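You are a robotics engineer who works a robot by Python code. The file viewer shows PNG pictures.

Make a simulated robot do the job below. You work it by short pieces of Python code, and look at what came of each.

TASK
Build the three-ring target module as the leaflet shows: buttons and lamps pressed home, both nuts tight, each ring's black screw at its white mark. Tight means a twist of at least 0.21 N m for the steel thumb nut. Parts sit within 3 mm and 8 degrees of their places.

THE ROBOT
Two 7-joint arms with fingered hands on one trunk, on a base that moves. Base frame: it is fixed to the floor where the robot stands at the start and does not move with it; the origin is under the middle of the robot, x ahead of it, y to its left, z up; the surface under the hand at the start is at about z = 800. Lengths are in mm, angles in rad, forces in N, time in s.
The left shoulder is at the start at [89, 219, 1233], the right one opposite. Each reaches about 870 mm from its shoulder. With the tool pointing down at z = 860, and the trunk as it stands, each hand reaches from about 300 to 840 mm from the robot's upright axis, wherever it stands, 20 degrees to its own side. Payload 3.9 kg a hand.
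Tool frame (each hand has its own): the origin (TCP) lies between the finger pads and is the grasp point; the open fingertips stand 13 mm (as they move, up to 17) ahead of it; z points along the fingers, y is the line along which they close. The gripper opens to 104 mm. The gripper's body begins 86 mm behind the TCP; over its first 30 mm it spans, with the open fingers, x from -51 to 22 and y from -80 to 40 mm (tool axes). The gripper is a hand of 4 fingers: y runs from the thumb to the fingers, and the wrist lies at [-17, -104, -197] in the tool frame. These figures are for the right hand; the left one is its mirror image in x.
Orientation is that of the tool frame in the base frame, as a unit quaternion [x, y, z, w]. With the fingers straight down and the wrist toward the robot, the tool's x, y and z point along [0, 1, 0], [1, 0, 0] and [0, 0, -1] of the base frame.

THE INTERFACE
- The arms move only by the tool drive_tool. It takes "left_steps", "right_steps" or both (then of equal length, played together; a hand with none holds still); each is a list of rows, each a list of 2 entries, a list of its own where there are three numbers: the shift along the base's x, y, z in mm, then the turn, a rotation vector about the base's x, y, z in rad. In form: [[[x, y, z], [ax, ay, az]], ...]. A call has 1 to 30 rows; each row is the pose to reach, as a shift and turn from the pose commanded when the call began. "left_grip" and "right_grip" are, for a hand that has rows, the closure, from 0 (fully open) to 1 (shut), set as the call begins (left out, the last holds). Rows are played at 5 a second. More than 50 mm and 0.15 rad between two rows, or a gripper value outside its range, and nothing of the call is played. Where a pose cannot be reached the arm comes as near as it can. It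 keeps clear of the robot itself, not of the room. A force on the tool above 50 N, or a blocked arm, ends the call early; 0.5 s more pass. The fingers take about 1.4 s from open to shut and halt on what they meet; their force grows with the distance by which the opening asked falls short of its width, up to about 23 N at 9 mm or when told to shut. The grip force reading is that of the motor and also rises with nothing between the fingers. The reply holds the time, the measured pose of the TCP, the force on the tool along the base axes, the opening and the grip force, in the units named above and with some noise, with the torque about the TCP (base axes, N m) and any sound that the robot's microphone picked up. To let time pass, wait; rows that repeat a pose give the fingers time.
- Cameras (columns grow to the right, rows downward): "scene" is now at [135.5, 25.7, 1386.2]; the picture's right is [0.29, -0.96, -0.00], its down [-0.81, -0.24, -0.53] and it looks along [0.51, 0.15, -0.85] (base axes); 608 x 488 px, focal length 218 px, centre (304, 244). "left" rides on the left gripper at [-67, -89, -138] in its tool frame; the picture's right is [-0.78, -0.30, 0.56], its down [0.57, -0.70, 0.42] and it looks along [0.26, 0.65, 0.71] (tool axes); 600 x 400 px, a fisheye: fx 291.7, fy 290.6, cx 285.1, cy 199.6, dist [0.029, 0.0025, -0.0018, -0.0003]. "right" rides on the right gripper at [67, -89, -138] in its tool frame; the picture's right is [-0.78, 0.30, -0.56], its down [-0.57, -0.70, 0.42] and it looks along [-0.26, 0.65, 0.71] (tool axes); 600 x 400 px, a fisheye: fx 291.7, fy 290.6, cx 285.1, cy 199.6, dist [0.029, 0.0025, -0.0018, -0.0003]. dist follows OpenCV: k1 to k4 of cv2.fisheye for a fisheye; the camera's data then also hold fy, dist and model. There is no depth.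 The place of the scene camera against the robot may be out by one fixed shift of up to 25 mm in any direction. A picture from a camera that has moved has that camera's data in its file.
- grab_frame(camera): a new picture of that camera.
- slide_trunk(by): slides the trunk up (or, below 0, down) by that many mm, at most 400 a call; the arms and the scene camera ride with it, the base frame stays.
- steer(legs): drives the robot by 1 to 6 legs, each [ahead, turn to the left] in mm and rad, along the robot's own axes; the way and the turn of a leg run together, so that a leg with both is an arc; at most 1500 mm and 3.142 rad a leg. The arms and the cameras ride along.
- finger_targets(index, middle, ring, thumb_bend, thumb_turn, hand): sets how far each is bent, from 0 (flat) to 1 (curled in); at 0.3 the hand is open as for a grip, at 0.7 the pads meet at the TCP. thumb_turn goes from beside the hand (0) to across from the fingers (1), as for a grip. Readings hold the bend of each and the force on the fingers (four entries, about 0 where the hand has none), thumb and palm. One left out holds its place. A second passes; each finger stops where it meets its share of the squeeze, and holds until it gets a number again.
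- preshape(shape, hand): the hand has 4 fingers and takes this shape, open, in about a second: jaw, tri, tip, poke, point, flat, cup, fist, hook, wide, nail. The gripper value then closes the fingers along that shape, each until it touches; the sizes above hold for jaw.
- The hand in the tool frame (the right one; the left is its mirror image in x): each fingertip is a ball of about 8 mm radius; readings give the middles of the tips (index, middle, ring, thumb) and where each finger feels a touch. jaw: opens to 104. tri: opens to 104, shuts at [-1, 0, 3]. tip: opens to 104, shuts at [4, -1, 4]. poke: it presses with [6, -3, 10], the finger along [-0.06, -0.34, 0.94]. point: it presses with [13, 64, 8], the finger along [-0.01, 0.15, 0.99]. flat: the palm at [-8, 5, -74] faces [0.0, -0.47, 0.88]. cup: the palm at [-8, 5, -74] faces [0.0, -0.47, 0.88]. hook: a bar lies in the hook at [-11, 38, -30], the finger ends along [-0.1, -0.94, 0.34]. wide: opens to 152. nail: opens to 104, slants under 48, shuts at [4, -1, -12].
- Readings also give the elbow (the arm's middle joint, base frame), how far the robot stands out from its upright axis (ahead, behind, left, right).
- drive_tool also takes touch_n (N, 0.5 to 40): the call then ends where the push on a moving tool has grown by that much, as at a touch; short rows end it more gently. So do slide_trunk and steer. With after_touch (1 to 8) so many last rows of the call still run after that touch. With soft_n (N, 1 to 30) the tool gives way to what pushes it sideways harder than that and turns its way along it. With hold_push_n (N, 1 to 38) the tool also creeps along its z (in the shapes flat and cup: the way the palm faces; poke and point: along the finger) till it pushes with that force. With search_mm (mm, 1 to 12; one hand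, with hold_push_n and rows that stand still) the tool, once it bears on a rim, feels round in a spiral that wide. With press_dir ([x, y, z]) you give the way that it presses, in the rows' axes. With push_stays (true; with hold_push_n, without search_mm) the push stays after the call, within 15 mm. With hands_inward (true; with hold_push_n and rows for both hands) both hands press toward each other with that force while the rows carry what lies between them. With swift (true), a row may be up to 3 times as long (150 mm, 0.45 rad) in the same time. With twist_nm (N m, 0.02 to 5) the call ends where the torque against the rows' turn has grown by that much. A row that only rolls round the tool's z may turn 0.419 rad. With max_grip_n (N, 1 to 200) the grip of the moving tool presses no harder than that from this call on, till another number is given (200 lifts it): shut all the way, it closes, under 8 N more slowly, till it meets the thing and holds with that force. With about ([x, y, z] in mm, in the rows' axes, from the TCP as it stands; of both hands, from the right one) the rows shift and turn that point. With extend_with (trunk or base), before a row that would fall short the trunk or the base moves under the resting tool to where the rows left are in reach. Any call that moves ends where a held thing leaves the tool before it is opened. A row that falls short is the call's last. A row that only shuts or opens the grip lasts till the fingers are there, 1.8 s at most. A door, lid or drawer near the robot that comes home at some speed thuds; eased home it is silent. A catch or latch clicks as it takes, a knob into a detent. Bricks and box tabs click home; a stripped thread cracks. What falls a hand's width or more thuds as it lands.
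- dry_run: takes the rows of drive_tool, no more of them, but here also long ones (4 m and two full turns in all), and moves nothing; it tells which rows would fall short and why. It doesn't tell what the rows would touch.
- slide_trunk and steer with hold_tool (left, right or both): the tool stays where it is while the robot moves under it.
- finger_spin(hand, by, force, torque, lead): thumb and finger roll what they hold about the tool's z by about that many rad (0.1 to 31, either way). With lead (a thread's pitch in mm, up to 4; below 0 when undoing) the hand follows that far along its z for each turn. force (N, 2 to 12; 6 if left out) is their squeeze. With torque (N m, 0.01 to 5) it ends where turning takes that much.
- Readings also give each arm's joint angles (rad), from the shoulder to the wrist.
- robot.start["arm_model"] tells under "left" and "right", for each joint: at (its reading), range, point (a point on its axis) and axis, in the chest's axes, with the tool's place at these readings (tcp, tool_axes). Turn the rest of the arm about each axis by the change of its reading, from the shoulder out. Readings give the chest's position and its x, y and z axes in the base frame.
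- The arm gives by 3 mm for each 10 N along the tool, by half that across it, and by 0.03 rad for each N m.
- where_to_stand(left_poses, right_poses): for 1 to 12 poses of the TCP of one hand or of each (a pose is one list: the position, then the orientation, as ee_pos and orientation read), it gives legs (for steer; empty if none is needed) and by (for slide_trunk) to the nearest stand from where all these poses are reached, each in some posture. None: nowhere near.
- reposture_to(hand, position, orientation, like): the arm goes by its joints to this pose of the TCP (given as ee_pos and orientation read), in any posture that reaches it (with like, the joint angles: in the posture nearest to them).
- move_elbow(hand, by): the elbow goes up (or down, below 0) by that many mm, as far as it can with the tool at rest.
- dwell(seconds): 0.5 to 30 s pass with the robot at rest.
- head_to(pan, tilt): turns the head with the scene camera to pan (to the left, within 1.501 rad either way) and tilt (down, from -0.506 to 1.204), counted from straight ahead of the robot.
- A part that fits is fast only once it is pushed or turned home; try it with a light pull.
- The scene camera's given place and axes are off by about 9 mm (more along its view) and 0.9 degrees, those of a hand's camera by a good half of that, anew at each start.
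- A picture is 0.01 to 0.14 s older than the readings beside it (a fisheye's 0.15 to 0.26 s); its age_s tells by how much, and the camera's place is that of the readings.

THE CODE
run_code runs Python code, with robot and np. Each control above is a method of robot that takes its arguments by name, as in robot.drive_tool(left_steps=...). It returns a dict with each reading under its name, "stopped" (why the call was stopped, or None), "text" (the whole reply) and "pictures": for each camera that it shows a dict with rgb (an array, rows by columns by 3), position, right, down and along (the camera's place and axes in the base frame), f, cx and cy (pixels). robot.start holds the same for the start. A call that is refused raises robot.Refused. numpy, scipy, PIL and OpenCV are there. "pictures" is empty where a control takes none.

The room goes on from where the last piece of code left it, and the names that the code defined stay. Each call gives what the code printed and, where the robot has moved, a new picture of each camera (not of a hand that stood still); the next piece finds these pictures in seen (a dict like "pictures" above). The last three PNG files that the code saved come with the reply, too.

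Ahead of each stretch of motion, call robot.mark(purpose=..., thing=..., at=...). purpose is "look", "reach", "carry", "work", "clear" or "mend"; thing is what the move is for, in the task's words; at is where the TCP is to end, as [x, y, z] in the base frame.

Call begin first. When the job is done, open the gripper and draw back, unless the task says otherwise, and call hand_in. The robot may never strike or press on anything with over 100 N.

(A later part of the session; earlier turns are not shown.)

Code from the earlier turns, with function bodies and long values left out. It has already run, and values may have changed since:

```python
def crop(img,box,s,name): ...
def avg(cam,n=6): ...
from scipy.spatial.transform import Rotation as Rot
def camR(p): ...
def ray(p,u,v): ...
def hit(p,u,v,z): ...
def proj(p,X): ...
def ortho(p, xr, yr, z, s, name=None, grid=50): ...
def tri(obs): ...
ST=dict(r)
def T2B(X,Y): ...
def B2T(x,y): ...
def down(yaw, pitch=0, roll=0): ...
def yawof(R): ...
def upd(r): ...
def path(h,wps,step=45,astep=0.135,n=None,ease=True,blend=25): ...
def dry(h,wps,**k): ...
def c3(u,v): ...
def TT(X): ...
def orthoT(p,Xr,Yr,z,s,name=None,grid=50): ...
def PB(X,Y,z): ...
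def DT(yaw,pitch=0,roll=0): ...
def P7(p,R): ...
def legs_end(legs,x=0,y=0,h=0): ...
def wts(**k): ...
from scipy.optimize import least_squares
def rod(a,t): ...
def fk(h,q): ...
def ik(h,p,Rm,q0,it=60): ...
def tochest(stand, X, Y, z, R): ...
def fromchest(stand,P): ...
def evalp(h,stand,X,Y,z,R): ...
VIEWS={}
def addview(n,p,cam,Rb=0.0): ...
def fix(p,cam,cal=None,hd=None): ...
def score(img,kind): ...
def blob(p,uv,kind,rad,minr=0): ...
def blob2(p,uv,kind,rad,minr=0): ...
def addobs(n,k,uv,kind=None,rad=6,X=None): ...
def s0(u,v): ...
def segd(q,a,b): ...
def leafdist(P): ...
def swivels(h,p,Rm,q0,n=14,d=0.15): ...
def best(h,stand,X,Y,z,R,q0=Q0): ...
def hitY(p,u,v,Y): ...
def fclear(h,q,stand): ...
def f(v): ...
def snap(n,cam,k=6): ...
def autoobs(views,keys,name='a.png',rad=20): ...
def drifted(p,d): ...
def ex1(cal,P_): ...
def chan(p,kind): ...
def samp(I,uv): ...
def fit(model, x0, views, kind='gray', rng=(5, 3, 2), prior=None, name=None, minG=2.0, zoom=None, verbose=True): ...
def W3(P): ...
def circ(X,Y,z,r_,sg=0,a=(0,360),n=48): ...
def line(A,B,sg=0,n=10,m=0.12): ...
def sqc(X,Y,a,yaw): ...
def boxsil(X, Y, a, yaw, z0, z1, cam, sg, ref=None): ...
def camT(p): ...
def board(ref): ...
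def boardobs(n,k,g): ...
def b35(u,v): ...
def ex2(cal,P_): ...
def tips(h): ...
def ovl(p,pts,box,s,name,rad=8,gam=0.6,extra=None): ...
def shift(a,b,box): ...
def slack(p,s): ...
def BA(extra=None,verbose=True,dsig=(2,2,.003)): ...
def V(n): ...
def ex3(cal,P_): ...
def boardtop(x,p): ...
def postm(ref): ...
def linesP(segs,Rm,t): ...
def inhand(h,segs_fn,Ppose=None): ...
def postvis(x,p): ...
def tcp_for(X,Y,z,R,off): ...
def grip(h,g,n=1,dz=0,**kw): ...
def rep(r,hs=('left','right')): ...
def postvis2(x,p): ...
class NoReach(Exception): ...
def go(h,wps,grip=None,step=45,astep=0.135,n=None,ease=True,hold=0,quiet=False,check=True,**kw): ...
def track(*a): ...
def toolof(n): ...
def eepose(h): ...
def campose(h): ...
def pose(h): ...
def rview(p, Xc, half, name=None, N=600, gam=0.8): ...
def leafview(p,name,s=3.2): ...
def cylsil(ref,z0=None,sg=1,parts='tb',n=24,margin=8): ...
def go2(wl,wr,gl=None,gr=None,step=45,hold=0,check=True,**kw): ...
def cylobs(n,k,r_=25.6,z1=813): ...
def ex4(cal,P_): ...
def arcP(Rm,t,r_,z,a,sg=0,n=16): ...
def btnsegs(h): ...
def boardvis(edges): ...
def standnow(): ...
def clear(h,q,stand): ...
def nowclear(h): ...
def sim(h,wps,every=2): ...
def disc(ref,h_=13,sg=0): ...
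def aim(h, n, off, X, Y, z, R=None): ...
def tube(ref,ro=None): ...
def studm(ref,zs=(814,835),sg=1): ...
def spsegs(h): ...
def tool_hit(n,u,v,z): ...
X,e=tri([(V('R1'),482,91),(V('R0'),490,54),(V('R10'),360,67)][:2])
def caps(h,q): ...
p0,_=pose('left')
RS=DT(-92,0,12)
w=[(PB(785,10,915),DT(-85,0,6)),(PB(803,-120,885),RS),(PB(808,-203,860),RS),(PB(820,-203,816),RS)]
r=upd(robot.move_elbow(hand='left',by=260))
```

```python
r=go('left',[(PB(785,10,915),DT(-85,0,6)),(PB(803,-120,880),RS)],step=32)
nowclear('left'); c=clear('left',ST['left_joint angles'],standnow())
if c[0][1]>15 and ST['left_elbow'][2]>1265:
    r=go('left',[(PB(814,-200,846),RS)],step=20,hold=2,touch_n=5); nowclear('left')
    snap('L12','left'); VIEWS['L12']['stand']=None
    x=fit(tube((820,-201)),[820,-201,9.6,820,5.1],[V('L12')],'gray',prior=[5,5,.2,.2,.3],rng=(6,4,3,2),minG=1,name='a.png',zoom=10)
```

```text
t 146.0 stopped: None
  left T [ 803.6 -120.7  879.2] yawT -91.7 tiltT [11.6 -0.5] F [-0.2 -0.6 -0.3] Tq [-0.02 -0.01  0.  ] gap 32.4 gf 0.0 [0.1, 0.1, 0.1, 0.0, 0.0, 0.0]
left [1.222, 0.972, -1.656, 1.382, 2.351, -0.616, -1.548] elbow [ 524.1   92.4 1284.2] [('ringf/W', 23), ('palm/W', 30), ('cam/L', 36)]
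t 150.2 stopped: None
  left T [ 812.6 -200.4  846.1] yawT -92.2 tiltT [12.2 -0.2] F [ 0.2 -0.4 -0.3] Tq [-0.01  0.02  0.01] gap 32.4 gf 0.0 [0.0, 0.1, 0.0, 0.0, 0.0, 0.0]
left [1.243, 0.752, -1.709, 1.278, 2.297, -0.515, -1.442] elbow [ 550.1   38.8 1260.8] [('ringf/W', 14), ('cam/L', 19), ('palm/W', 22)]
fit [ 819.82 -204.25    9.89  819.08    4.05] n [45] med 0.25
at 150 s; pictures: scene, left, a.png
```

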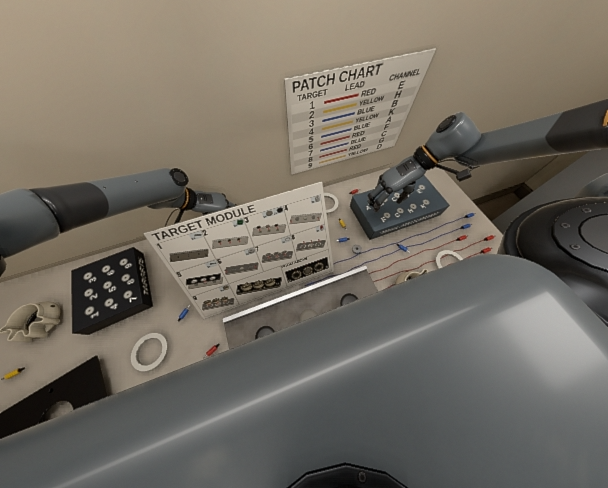

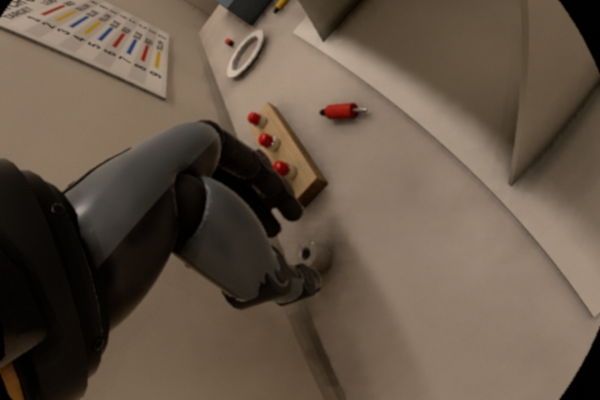

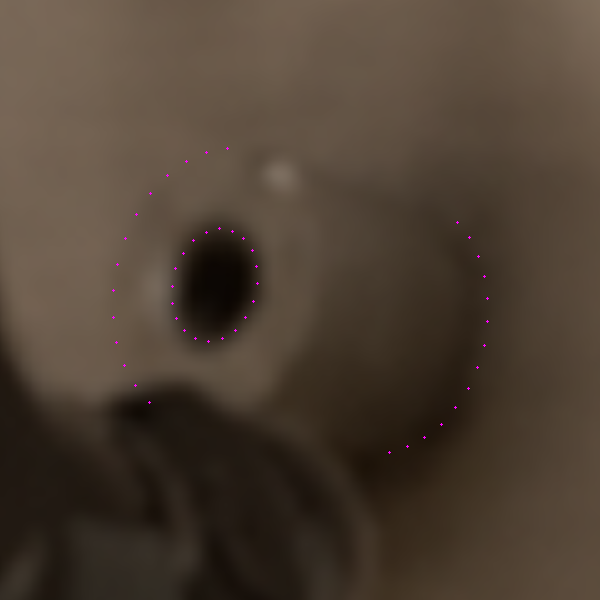

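```python
g,_=aim('left','L12',[1.4,-1.0,4],819.5,-203.8,816.5,RS)
r=go('left',[(g+np.r_[T2B(-1,0),14],RS),(g,RS)],step=6,ease=False,touch_n=3); nowclear('left')
if r['stopped'] is None:
    r=grip('left',1.0,max_grip_n=8)
    if ST['left_finger_force']<6: r=grip('left',1.0,n=2)
    snap('L13','left'); pg=pose('left'); print(pg[1].inv().apply(PB(819.5,-203.8,820)-pg[0]))
    ovl(V('L13'),[],(260,215,345,290),10,'a.png',extra=[circ(819.5,-203.8,z,9.6)[0] for z in(800,820)])
```

```text
t 151.9 stopped: None
  left T [ 817.5 -203.7  817.1] yawT -92.3 tiltT [11.8 -0.7] F [ 0.2 -0.5  0.5] Tq [-0.02  0.05  0.  ] gap 32.4 gf 0.0 [0.0, 0.0, 0.1, 0.1, 0.0, 0.0]
left [1.154, 0.663, -1.63, 1.127, 2.285, -0.564, -1.515] elbow [ 547.9   21.3 1230. ] [('ringf/W', 9), ('palm/W', 16), ('fore2/L', 17)]
t 153.2 stopped: None
  left T [ 817.8 -203.8  817.3] yawT -92.3 tiltT [11.8 -0.7] F [0.1 0.4 0. ] Tq [-0.04  0.01  0.02] gap 14.8 gf 4.7 [0.3, 0.3, 0.0, 0.0, 0.4, 0.1]
  tips [[-7.9, 10.7, 3.7], [11.2, 16.2, 4.0], [30.1, -7.5, -54.0], [0.8, -17.3, 3.0]]
t 154.1 stopped: None
  left T [ 817.6 -204.   817.5] yawT -92.3 tiltT [11.9 -0.7] F [-0.3 -0.2  0.6] Tq [-0.02 -0.02 -0.03] gap 12.2 gf 5.0 [0.9, 3.7, 0.1, 0.0, 4.3, 0.1]
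  tips [[-7.6, 11.1, 3.2], [11.1, 15.1, 4.1], [29.8, -5.9, -61.9], [-0.5, -13.8, 2.8]]
[ 2.418 -0.257 -2.092]
at 154 s; pictures: scene, left, a.png
```

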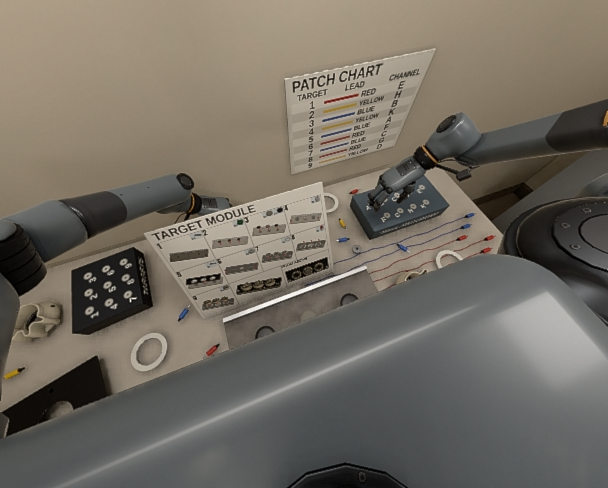

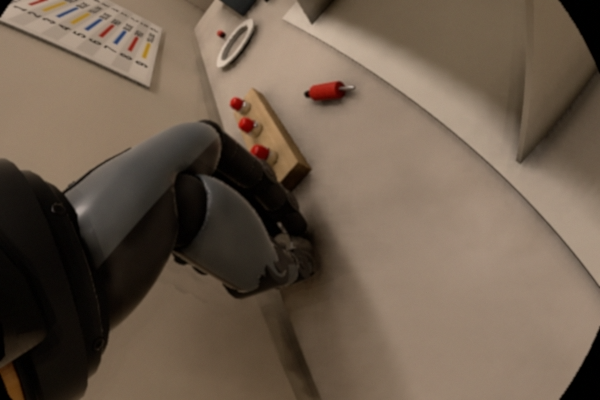

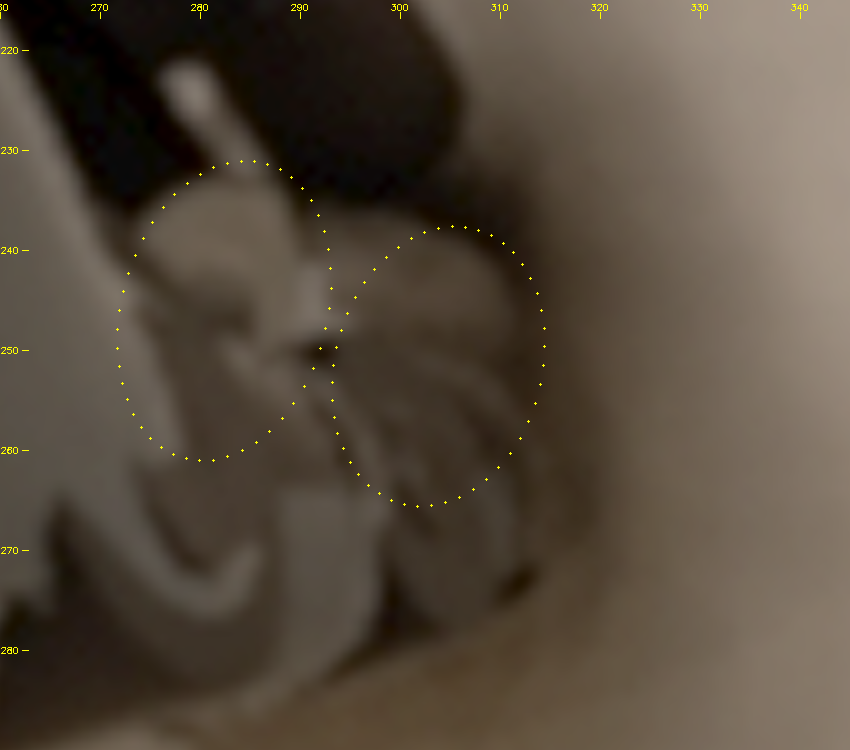

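```python
p0,_=pose('left')
robot.mark(purpose='carry',thing='spacer 2',at=PB(359,-570,829).round().tolist())
r=go('left',[(p0+np.r_[T2B(-3,0),22],RS),(PB(805,-180,865),RS),(PB(800,-110,885),RS),(PB(780,0,912),DT(-88,0,12)),(PB(700,45,925),DT(-80,0,12))],step=32); nowclear('left')
if ST['left_finger_gap']>8:
    r=upd(robot.steer(legs=[[-130,0]])); rep(r); print(standnow())
    RS2=DT(-85,0,12); tgt=tcp_for(358.5,-570.5,886,RS2,[4,-0.5])
    w=[(PB(480,10,905),DT(-80,0,12)),(PB(420,-150,900),DT(-82,0,12)),(PB(385,-400,905),RS2),(tgt+[0,0,14],RS2),(tgt,RS2)]
    r=go('left',w,hold=2); nowclear('left'); print(ST['left_fingertips'])
    snap('L14','left'); snap('R16','right'); VIEWS['L14']['stand']=None; VIEWS['R16']['stand']=None
    ovl(V('L14'),[PB(359,-570.5,855),PB(359,-570.5,812)],(250,205,360,300),9,'a.png',rad=0)
    rview(V('R16'),PB(359,-570,860),50,'b.png')
```

```text
t 157.0 stopped: None
  left T [701.7  43.5 924.1] yawT -80.0 tiltT [11.5  2.1] F [ 0.7  0.4 -0.3] Tq [-0.01  0.03  0.03] gap 12.8 gf 5.9 [1.5, 5.4, 0.0, 0.0, 6.3, 0.0]
left [1.117, 1.557, -1.635, 1.785, 2.424, -0.576, -1.632] elbow [ 397.4  184.9 1349.3] [('thumb/B0', 60), ('mid/L', 66), ('palm/L', 73)]
t 158.4 stopped: None
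  left T [577.3  42.9 922.1] yawT -79.7 tiltT [11.4  2.4] F [-0.2  0.3 -0.2] Tq [ 0.01 -0.    0.02] gap 12.9 gf 5.8 [0.9, 4.5, 0.0, 0.0, 4.9, 0.1]
  right T [ 485.6 -690.9  947.4] yawT 84.7 tiltT [-0.2 -0. ] F [-0.2  0.1  0.7] Tq [ 0.01 -0.01  0.02] gap 62.4 gf 0.1 [0.0, 0.1, 0.1, 0.0, 0.0, 0.0]
(np.float64(79.16760709122127), np.float64(-301.6314638552318), np.float64(-0.31779841087723426), 1309.3)
t 163.0 stopped: None
  left T [ 351.8 -571.7  887.4] yawT -85.3 tiltT [11.8  1. ] F [ 0.4 -0.2  0.3] Tq [ 0.    0.01 -0.01] gap 12.8 gf 7.9 [1.3, 5.7, 0.0, 0.0, 6.7, 0.1]
left [0.702, 0.035, -1.585, 1.684, 0.229, -1.021, 0.398] elbow [ 331.2 -116.6 1085.5] [('thumb/L', 177), ('mid/L', 181), ('ringf/L', 182)]
[[-8.8, 9.7, 3.6], [10.5, 14.9, 3.3], [30.5, -4.2, -63.6], [0.4, -13.6, 2.8]]
at 163 s; pictures: scene, right, left, a.png, b.png
```

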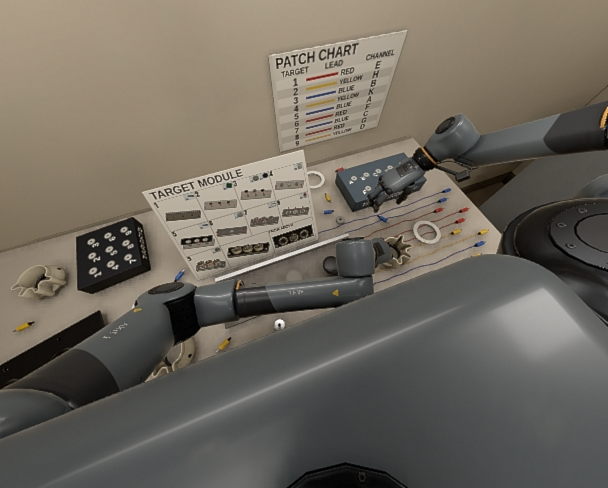

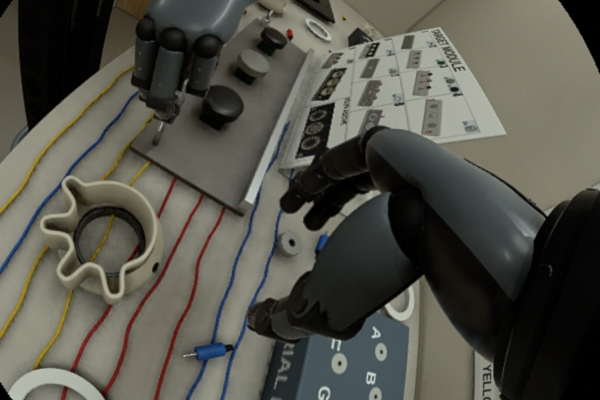

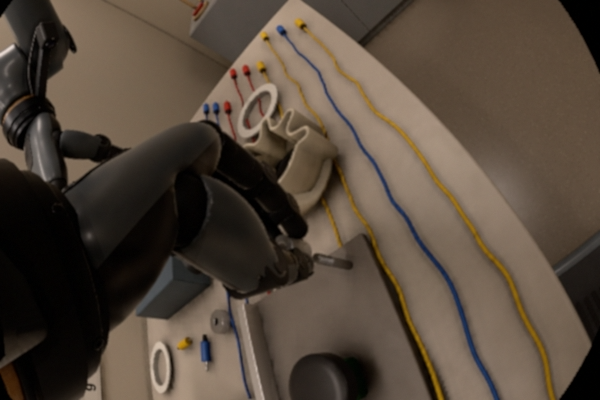

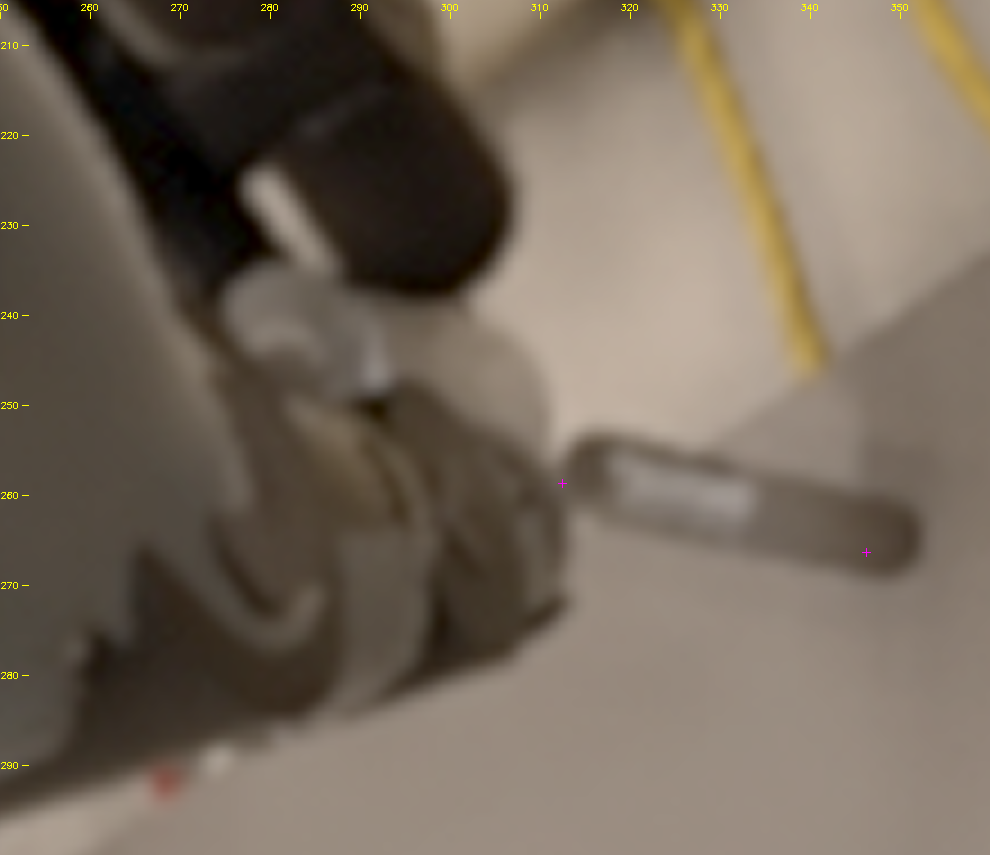

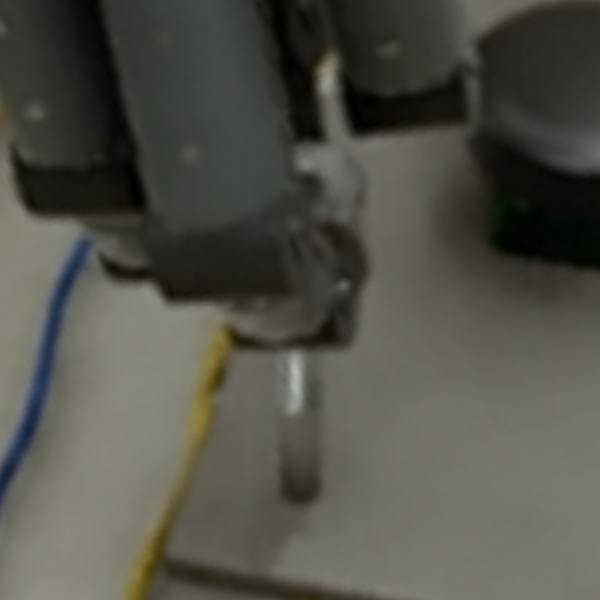

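```python
xs=fit(studm((357.5,-572),(814,848)),[357.5,-572,3.8,812],[V('L14')],'gray',prior=[4,4,.3,.01],rng=(4,3,2),minG=1,name='a.png')
def spsegs2(Rm,t,x):
    # t = centre of the bottom face, z down
    return [arcP(Rm,t,9.6,-20,(60,125),0,10),arcP(Rm,t,9.6,-20,(150,215),0,10),arcP(Rm,t,9.6,0,(140,200),0,12),arcP(Rm,t,4.6,-20,(100,200),0,8)]
p0,R0_=toolof('L14'); rv=np.degrees((R0_.inv()*DT(-85)).as_rotvec()); top=tool_hit('L14',282,247,-2.3); b0=top+Rot.from_rotvec(np.radians(rv)).apply([0,0,20]); print(rv,top,b0)
xq=fit(inhand('left',spsegs2,toolof('L14')),[*b0,*rv],[V('L14')],'gray',prior=[2,2,.4,3,3,.01],rng=(3,2),minG=1,name='b.png',zoom=12)
Rq=R0_*Rot.from_rotvec(np.radians(xq[3:6])); print('bottom',TT(p0+R0_.apply(xq[:3])),'axis',np.degrees(B2T(*Rq.apply([0,0,1])[:2])))
```

```text
fit [ 356.59 -570.33    3.76  812.  ] n [32] med 0.1
[  0.137 -11.945  -0.195] [ 2.864 -1.475 -2.3  ] [-1.276 -1.516 17.267]
fit [ -0.89  -1.37  17.25  -1.9  -12.57  -0.2 ] n [21] med 0.15
bottom [ 354.8 -570.3  869.5] axis [-0.452 -2.063]
at 163 s; pictures: a.png, b.png
```

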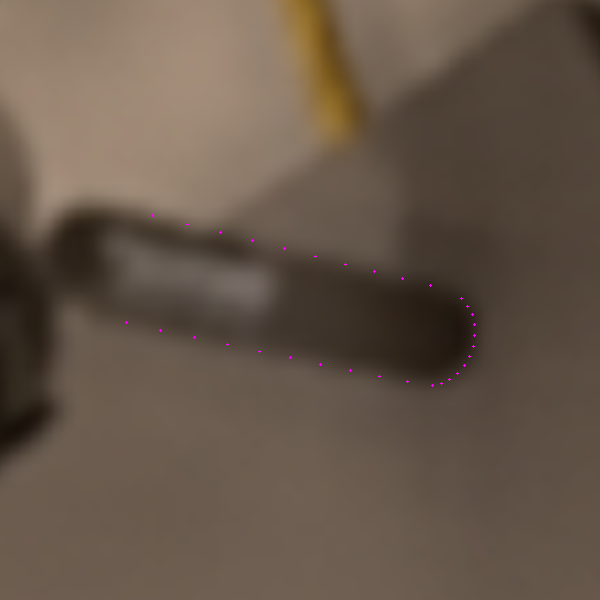

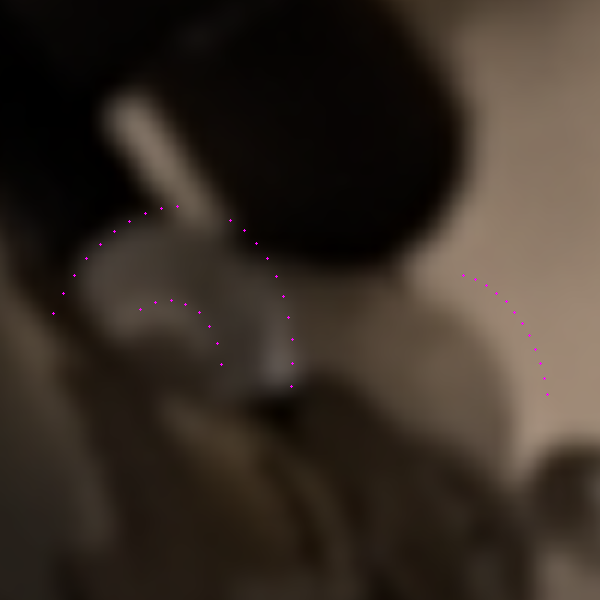

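```python
def fitpts(h,n,x0,prior,groups):
    p=V(n); p0,R0_=toolof(n)
    def res(x):
        Rm=R0_*Rot.from_rotvec(np.radians(x[3:6])); t=p0+R0_.apply(x[:3]); out=[]
        for r_,z,pts in groups:
            uv=proj(p,arcP(Rm,t,r_,z,(0,360),n=720)[0]); out+=[np.linalg.norm(uv-q,axis=1).min()/0.5 for q in np.array(pts,float)]
        return np.r_[out,(x-x0)/prior]
    s=least_squares(res,x0,diff_step=1e-2,x_scale=1); print(s.x.round(2),(s.fun*0.5).round(1)); return s.x
gr_=[(9.3,-20,[(274.5,240),(277,235),(282,233.5),(288,236.3),(292,241),(293.5,247)]),(9.3,0,[(303,239.7),(308,244),(311,251),(310.8,255.5)]),(4.6,-20,[(279,242.3),(283,241.7),(286,245)])]
xq=fitpts('left','L14',np.array([0.5,-2.5,17.3,-0.5,-9,0.01]),np.array([3,3,.5,5,5,.01]),gr_)
Rq=R0_*Rot.from_rotvec(np.radians(xq[3:6])); print('bottom',TT(p0+R0_.apply(xq[:3])),'axis',np.degrees(B2T(*Rq.apply([0,0,1])[:2])))
ex=[arcP(Rq,p0+R0_.apply(xq[:3]),9.3,z,(0,360),n=40)[0] for z in(0,-20)]
ovl(V('L14'),[],(260,215,345,290),10,'a.png',extra=ex)
ovl(V('R16'),[],(135,80,200,150),12,'b.png',extra=ex+[circ(*xs[:2],z,3.8,n=16)[0] for z in (812,854)])
```

```text
[ 1.68 -0.37 17.27 -5.49 -6.23  0.01] [ 1.3  0.8  0.7  0.4  0.1  0.4  0.4  0.6  0.1  0.   0.   0.   0.3  0.2  0.4 -0.  -0.5  0.3  0. ]
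bottom [ 357.4 -571.1  870. ] axis [ 6.107 -5.095]
at 163 s; pictures: a.png, b.png
```

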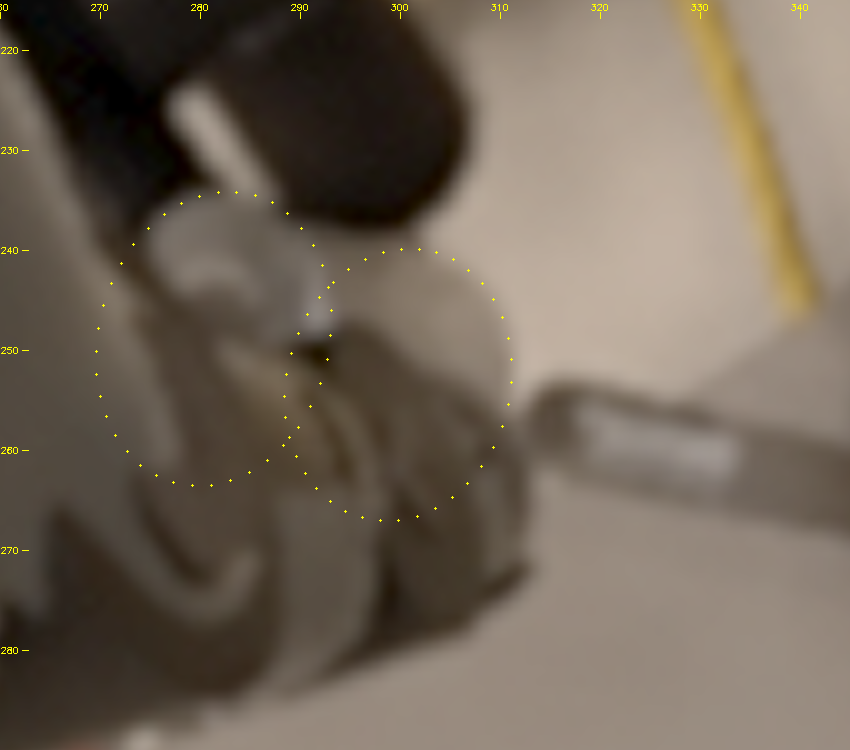

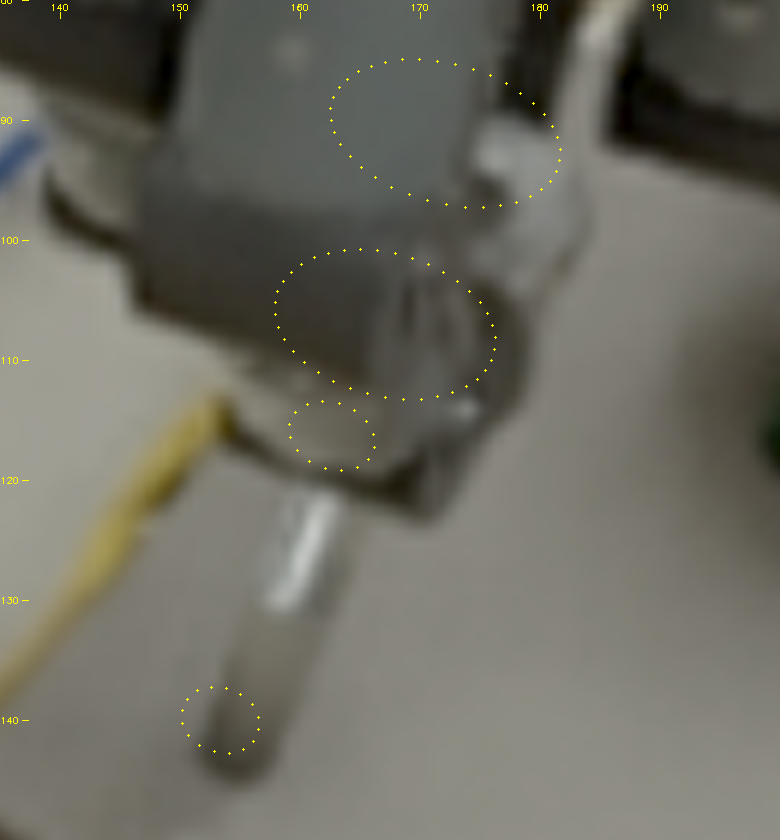

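```python
RS3=DT(-85,0,8); ob=np.array([1.3,-1.1,17.3])
t1,_=aim('left','L14',ob,356.6,-570.3,878,RS3)
r=go('left',[(t1,RS3)],step=6,astep=0.04,ease=False)
p0,R0_=pose('left'); print(t1-p0)
r=go('left',[(np.r_[t1[:2],872],RS3),(np.r_[t1[:2],826],RS3)],step=5,ease=False,touch_n=4)
```

```text
t 163.9 stopped: None
  left T [ 352.7 -571.5  878. ] yawT -84.6 tiltT [8.1 0.5] F [ 0.2 -0.1  0.1] Tq [-0.03  0.03  0.  ] gap 12.8 gf 8.9 [1.4, 5.9, 0.0, 0.0, 6.6, 0.0]
[ 0.395 -0.151  0.039]
t 165.1 stopped: stopped in row 3 (left hand): the force on the tool changed by as much as was asked; the commanded pose now lies on the row's line, as far along as the tool got
  left T [ 352.6 -572.1  872.7] yawT -85.0 tiltT [7.9 0.9] F [0.1 1.2 0.2] Tq [ 0.01 -0.03  0.02] gap 11.9 gf 8.2 [1.4, 5.9, 0.0, 0.0, 6.9, 0.0]
at 165 s; pictures: scene, left
```

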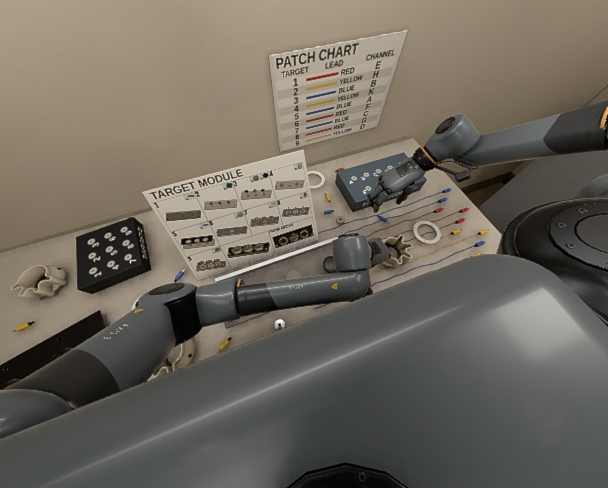

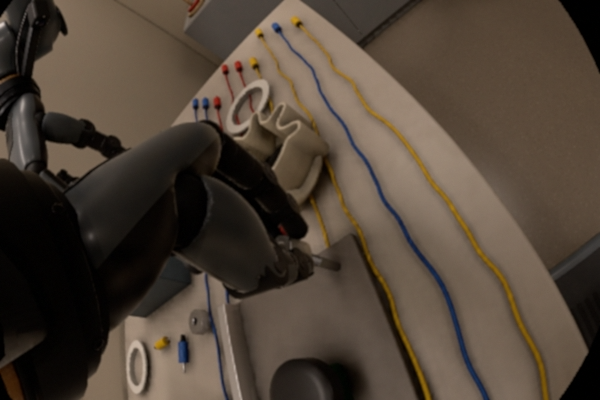

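```python
snap('L15','left'); snap('R16','right'); VIEWS['L15']['stand']=None; VIEWS['R16']['stand']=None
xs=fit(studm((356.6,-570.3),(814,835)),[356.6,-570.3,3.76,812],[V('L15')],'gray',prior=[4,4,.1,.01],rng=(3,2),minG=1)
p0,R0_=toolof('L15'); print(TT(p0+R0_.apply(ob)))
ovl(V('L15'),[],(265,220,350,285),11,'a.png',extra=[circ(*xs[:2],z,9.4,n=40)[0] for z in (855,875)])
ovl(V('R16'),[],(135,90,200,150),12,'b.png')
```

```text
fit [ 356.34 -569.9     3.76  812.  ] n [32] med 0.11
[ 357.  -571.7  855.3]
at 165 s; pictures: a.png, b.png
```

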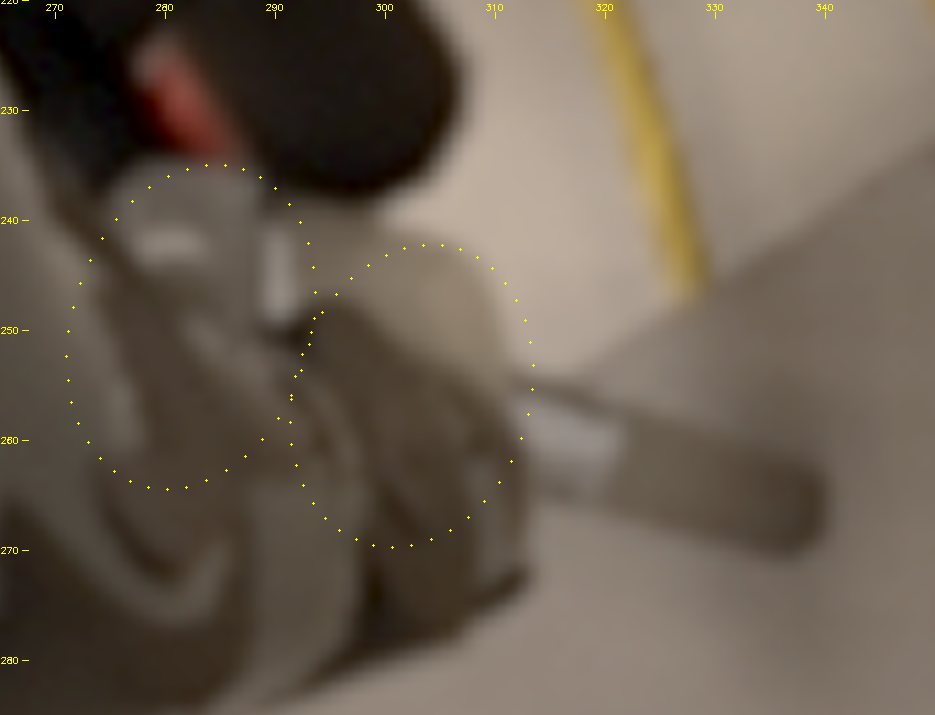

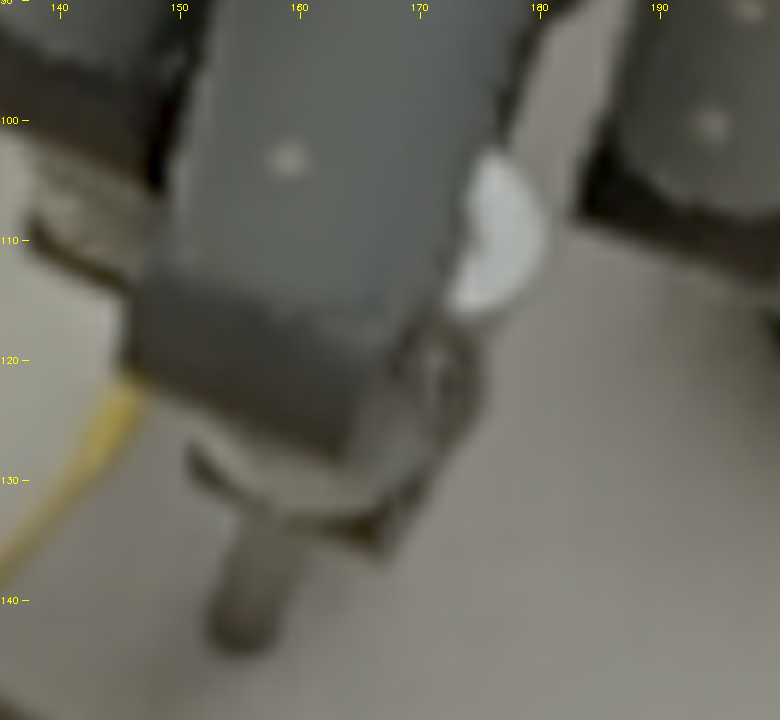

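```python
p0,R0_=pose('left'); q=p0+np.r_[T2B(-0.7,1.8),0]
r=go('left',[(q+[0,0,0.5],None),(q+[0,0,-3],None),(np.r_[q[:2],825],None)],step=3.5,ease=False,touch_n=5)
```

```text
t 168.9 stopped: stopped in row 15 (left hand): the force on the tool changed by as much as was asked; the commanded pose now lies on the row's line, as far along as the tool got
  left T [ 352.5 -571.8  827.9] yawT -85.0 tiltT [7.9 1. ] F [-1.   1.2  1.2] Tq [ 0.   -0.02 -0.03] gap 12.7 gf 8.8 [1.3, 6.1, 0.0, 0.1, 7.6, 0.0]
at 169 s; pictures: scene, left
```

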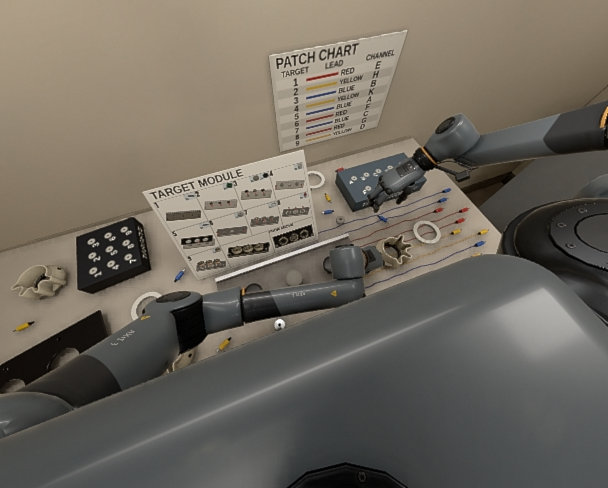

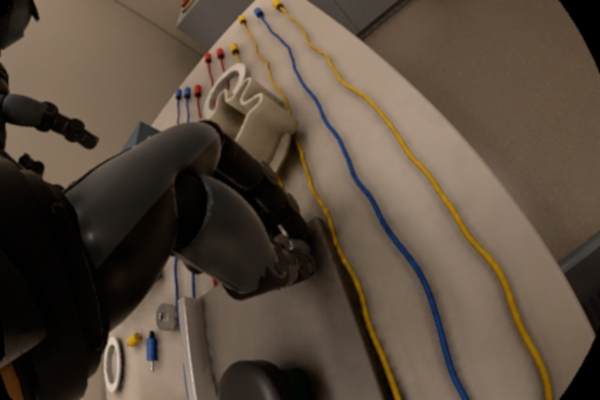

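```python
robot.mark(purpose='clear',thing='spacer 2',at=PB(350,-572,890).round().tolist())
r=grip('left',0.72)
p0,_=pose('left')
w=[(p0+np.r_[T2B(-3,0),58],None),(PB(430,-330,905),DT(-85)),(PB(440,-50,915),DT(-75)),(PB(430,200,920),DT(-35)),(PB(380,409,905),DT(14.6))]
r=dry('left',w)
robot.mark(purpose='reach',thing='front plate',at=PB(378,409,812).round().tolist())
r=go('left',w); nowclear('left')
r=upd(robot.preshape(shape='wide',hand='left')); rep(r,('left',)); print(ST['left_fingertips'],ST['left_bend'])
snap('L16','left'); snap('S9','scene'); VIEWS['L16']['stand']=None; VIEWS['S9']['stand']=None
orthoT(V('L16'),(230,530),(130,680),825,2.5,'a.png',grid=25)
crop(VIEWS['S9']['p']['rgb'],(200,240,400,340),6,'b.png')
```

```text
t 170.4 stopped: None
  left T [ 352.1 -571.4  827.1] yawT -85.0 tiltT [7.9 0.9] F [-0.  -0.4 -0.5] Tq [0.   0.01 0.  ] gap 28.6 gf 0.1 [0.0, 0.1, 0.1, 0.1, 0.1, 0.0]
  tips [[-9.1, 22.0, 3.5], [10.6, 21.7, 3.6], [30.0, -7.4, -53.8], [0.7, -23.9, 3.5]]
left 27 rows: every row is in reach
left fingertips at the last pose, as now bent (base frame): [[278.0, 501.0, 902.0], [268.0, 519.0, 902.0], [234.0, 520.0, 960.0], [234.0, 486.0, 903.0]]
t 176.9 stopped: None
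  left T [380.7 410.5 906. ] yawT 14.4 tiltT [ 0.2 -0. ] F [ 0.   0.  -0.8] Tq [ 0.02  0.02 -0.01] gap 28.7 gf 0.1 [0.1, 0.0, 0.0, 0.0, 0.0, 0.0]
left [-0.853, 1.445, 0.215, 1.457, 2.007, -0.37, -0.489] elbow [  65.9  200.7 1306.1] [('mid/B0', 256), ('palm/B0', 268), ('thumb/B0', 272)]
t 177.8 stopped: None
  left T [380.8 410.3 905.8] yawT 14.3 tiltT [0.1 0.1] F [-0.2 -0.  -0.5] Tq [ 0.04 -0.01 -0.02] gap 143.7 gf 0.0 [0.0, 0.0, 0.1, 0.1, 0.0, 0.1]
[[-14.9, 80.4, -13.3], [11.5, 80.7, -11.6], [36.5, 77.9, -13.2], [-0.6, -81.4, -11.1]] [0.16, 0.18, 0.17, 0.0, 0.96]
at 178 s; pictures: scene, left, a.png, b.png
```

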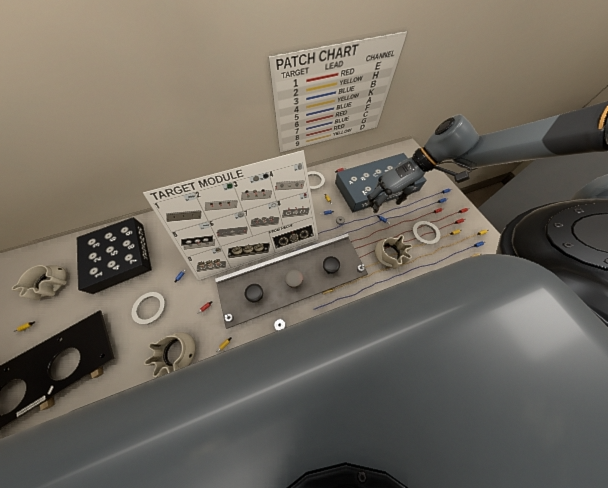

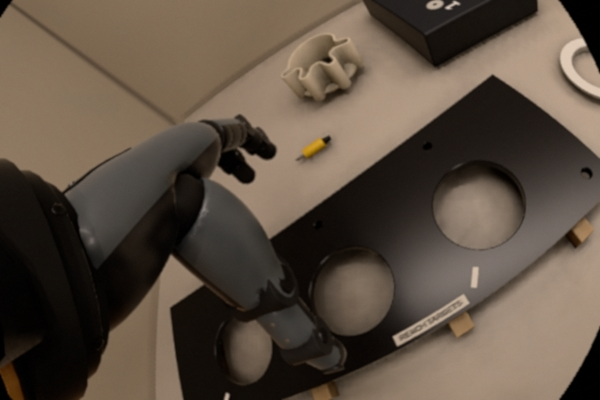

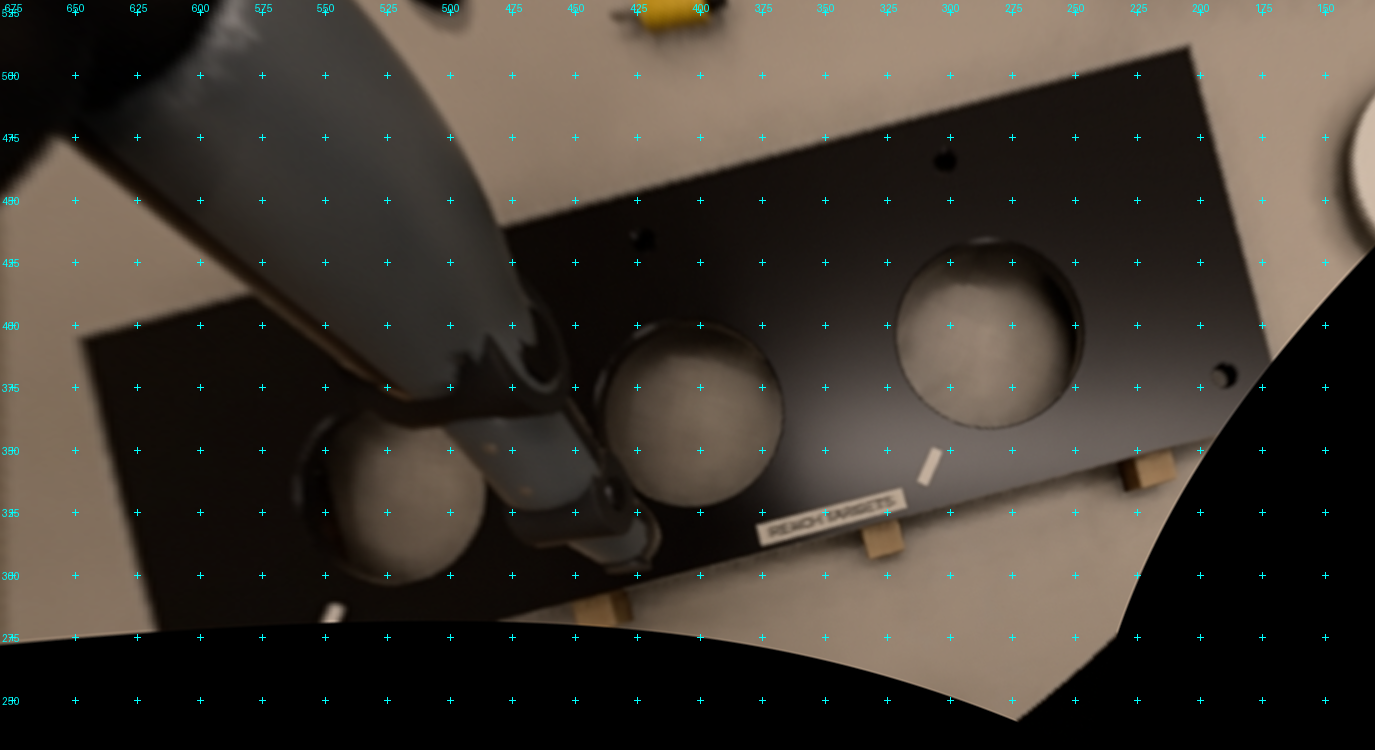

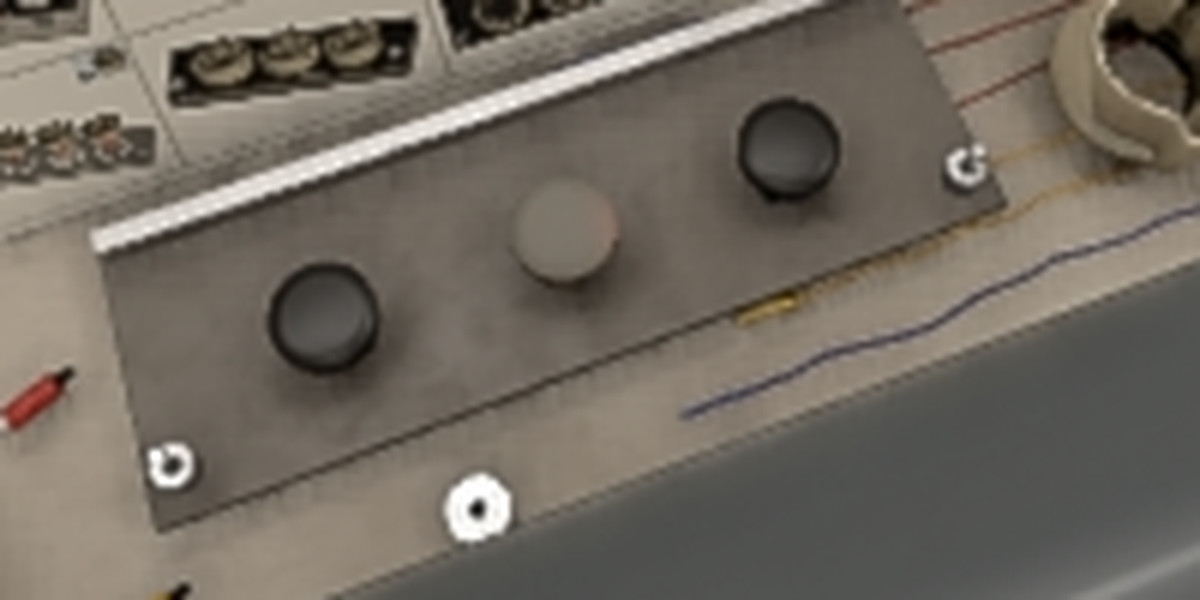

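```python
def PL(X,Y,yaw):
    c,s=np.cos(np.radians(yaw)),np.sin(np.radians(yaw)); return lambda f,l,z:[X+c*f-s*l,Y+s*f+c*l,z]   # f forward, l to the left
def platem(x,p):
    X,Y,yaw,zt,wf,wb,hl,rh,th,sf,sl=x; P=PL(X,Y,yaw); cam=camT(p); out=[]
    isL16=abs(cam[0]-camT(V('L16'))[0])<1e-6
    if isL16:
        out+=[line(P(wb,-225,zt),P(wb,40,zt),0,20,0),line(P(wb,190,zt),P(wb,225,zt),0,6,0),line(P(-wf,-200,zt-th),P(-wf,20,zt-th),0,24,0),line(P(-20,-hl,zt),P(85,-hl,zt),0,10,0),line(P(-20,hl,zt),P(85,hl,zt),0,10,0)]
        out+=[circ(*P(0,0,0)[:2],zt,rh,0,(130,260),20),circ(*P(0,-125,0)[:2],zt,rh,0,(90,230),20),circ(*P(0,125,0)[:2],zt,rh,0,(150,240),12),circ(*P(0,-125,0)[:2],zt-th,rh,0,(-80,10),12),circ(*P(0,125,0)[:2],zt-th,rh,0,(60,130),12),circ(*P(sf,-sl,0)[:2],zt,4.8,0,n=16)]
    else:
        out+=[line(P(wb,-225,zt),P(wb,60,zt),0,20,0),line(P(-wf,-225,zt),P(-wf,10,zt),0,24,0),line(P(-55,-hl,zt),P(85,-hl,zt),0,10,0),circ(*P(0,-125,0)[:2],zt,rh,0,(20,150),20)]
    return out
xp=fit(platem,[364.5,404.5,14.6,825,60,90,230,38,6,-41,212.7],[V('L16'),V('L2')],'gray',prior=[4,4,1,3,3,3,3,2,3,3,3],rng=(5,3,2),minG=1.5,name='a.png')
xp1=fit(platem,xp,[V('L16')],'gray',prior=[4,4,1,3,3,3,3,2,3,3,3],rng=(3,2),minG=1.5)
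r=upd(robot.dwell(seconds=0.5)); print(ST['left_fingertips'],ST['left_bend'],ST['left_finger_gap'])
```

```text
fit [365.59 404.17  14.71 827.13  62.33  88.92 228.46  38.43   5.48 -40.98 208.91] n [157, 68] med 0.25
fit [366.21 404.12  14.7  823.89  62.82  90.89 230.69  38.43   2.55 -40.92 211.01] n [159] med 0.15
[[-15.0, 82.4, -13.8], [11.1, 83.7, -13.8], [36.6, 83.2, -16.9], [-1.3, -83.5, -14.3]] [0.14, 0.15, 0.13, 0.0, 0.96] 151.6
at 178 s; pictures: scene, a.png
```

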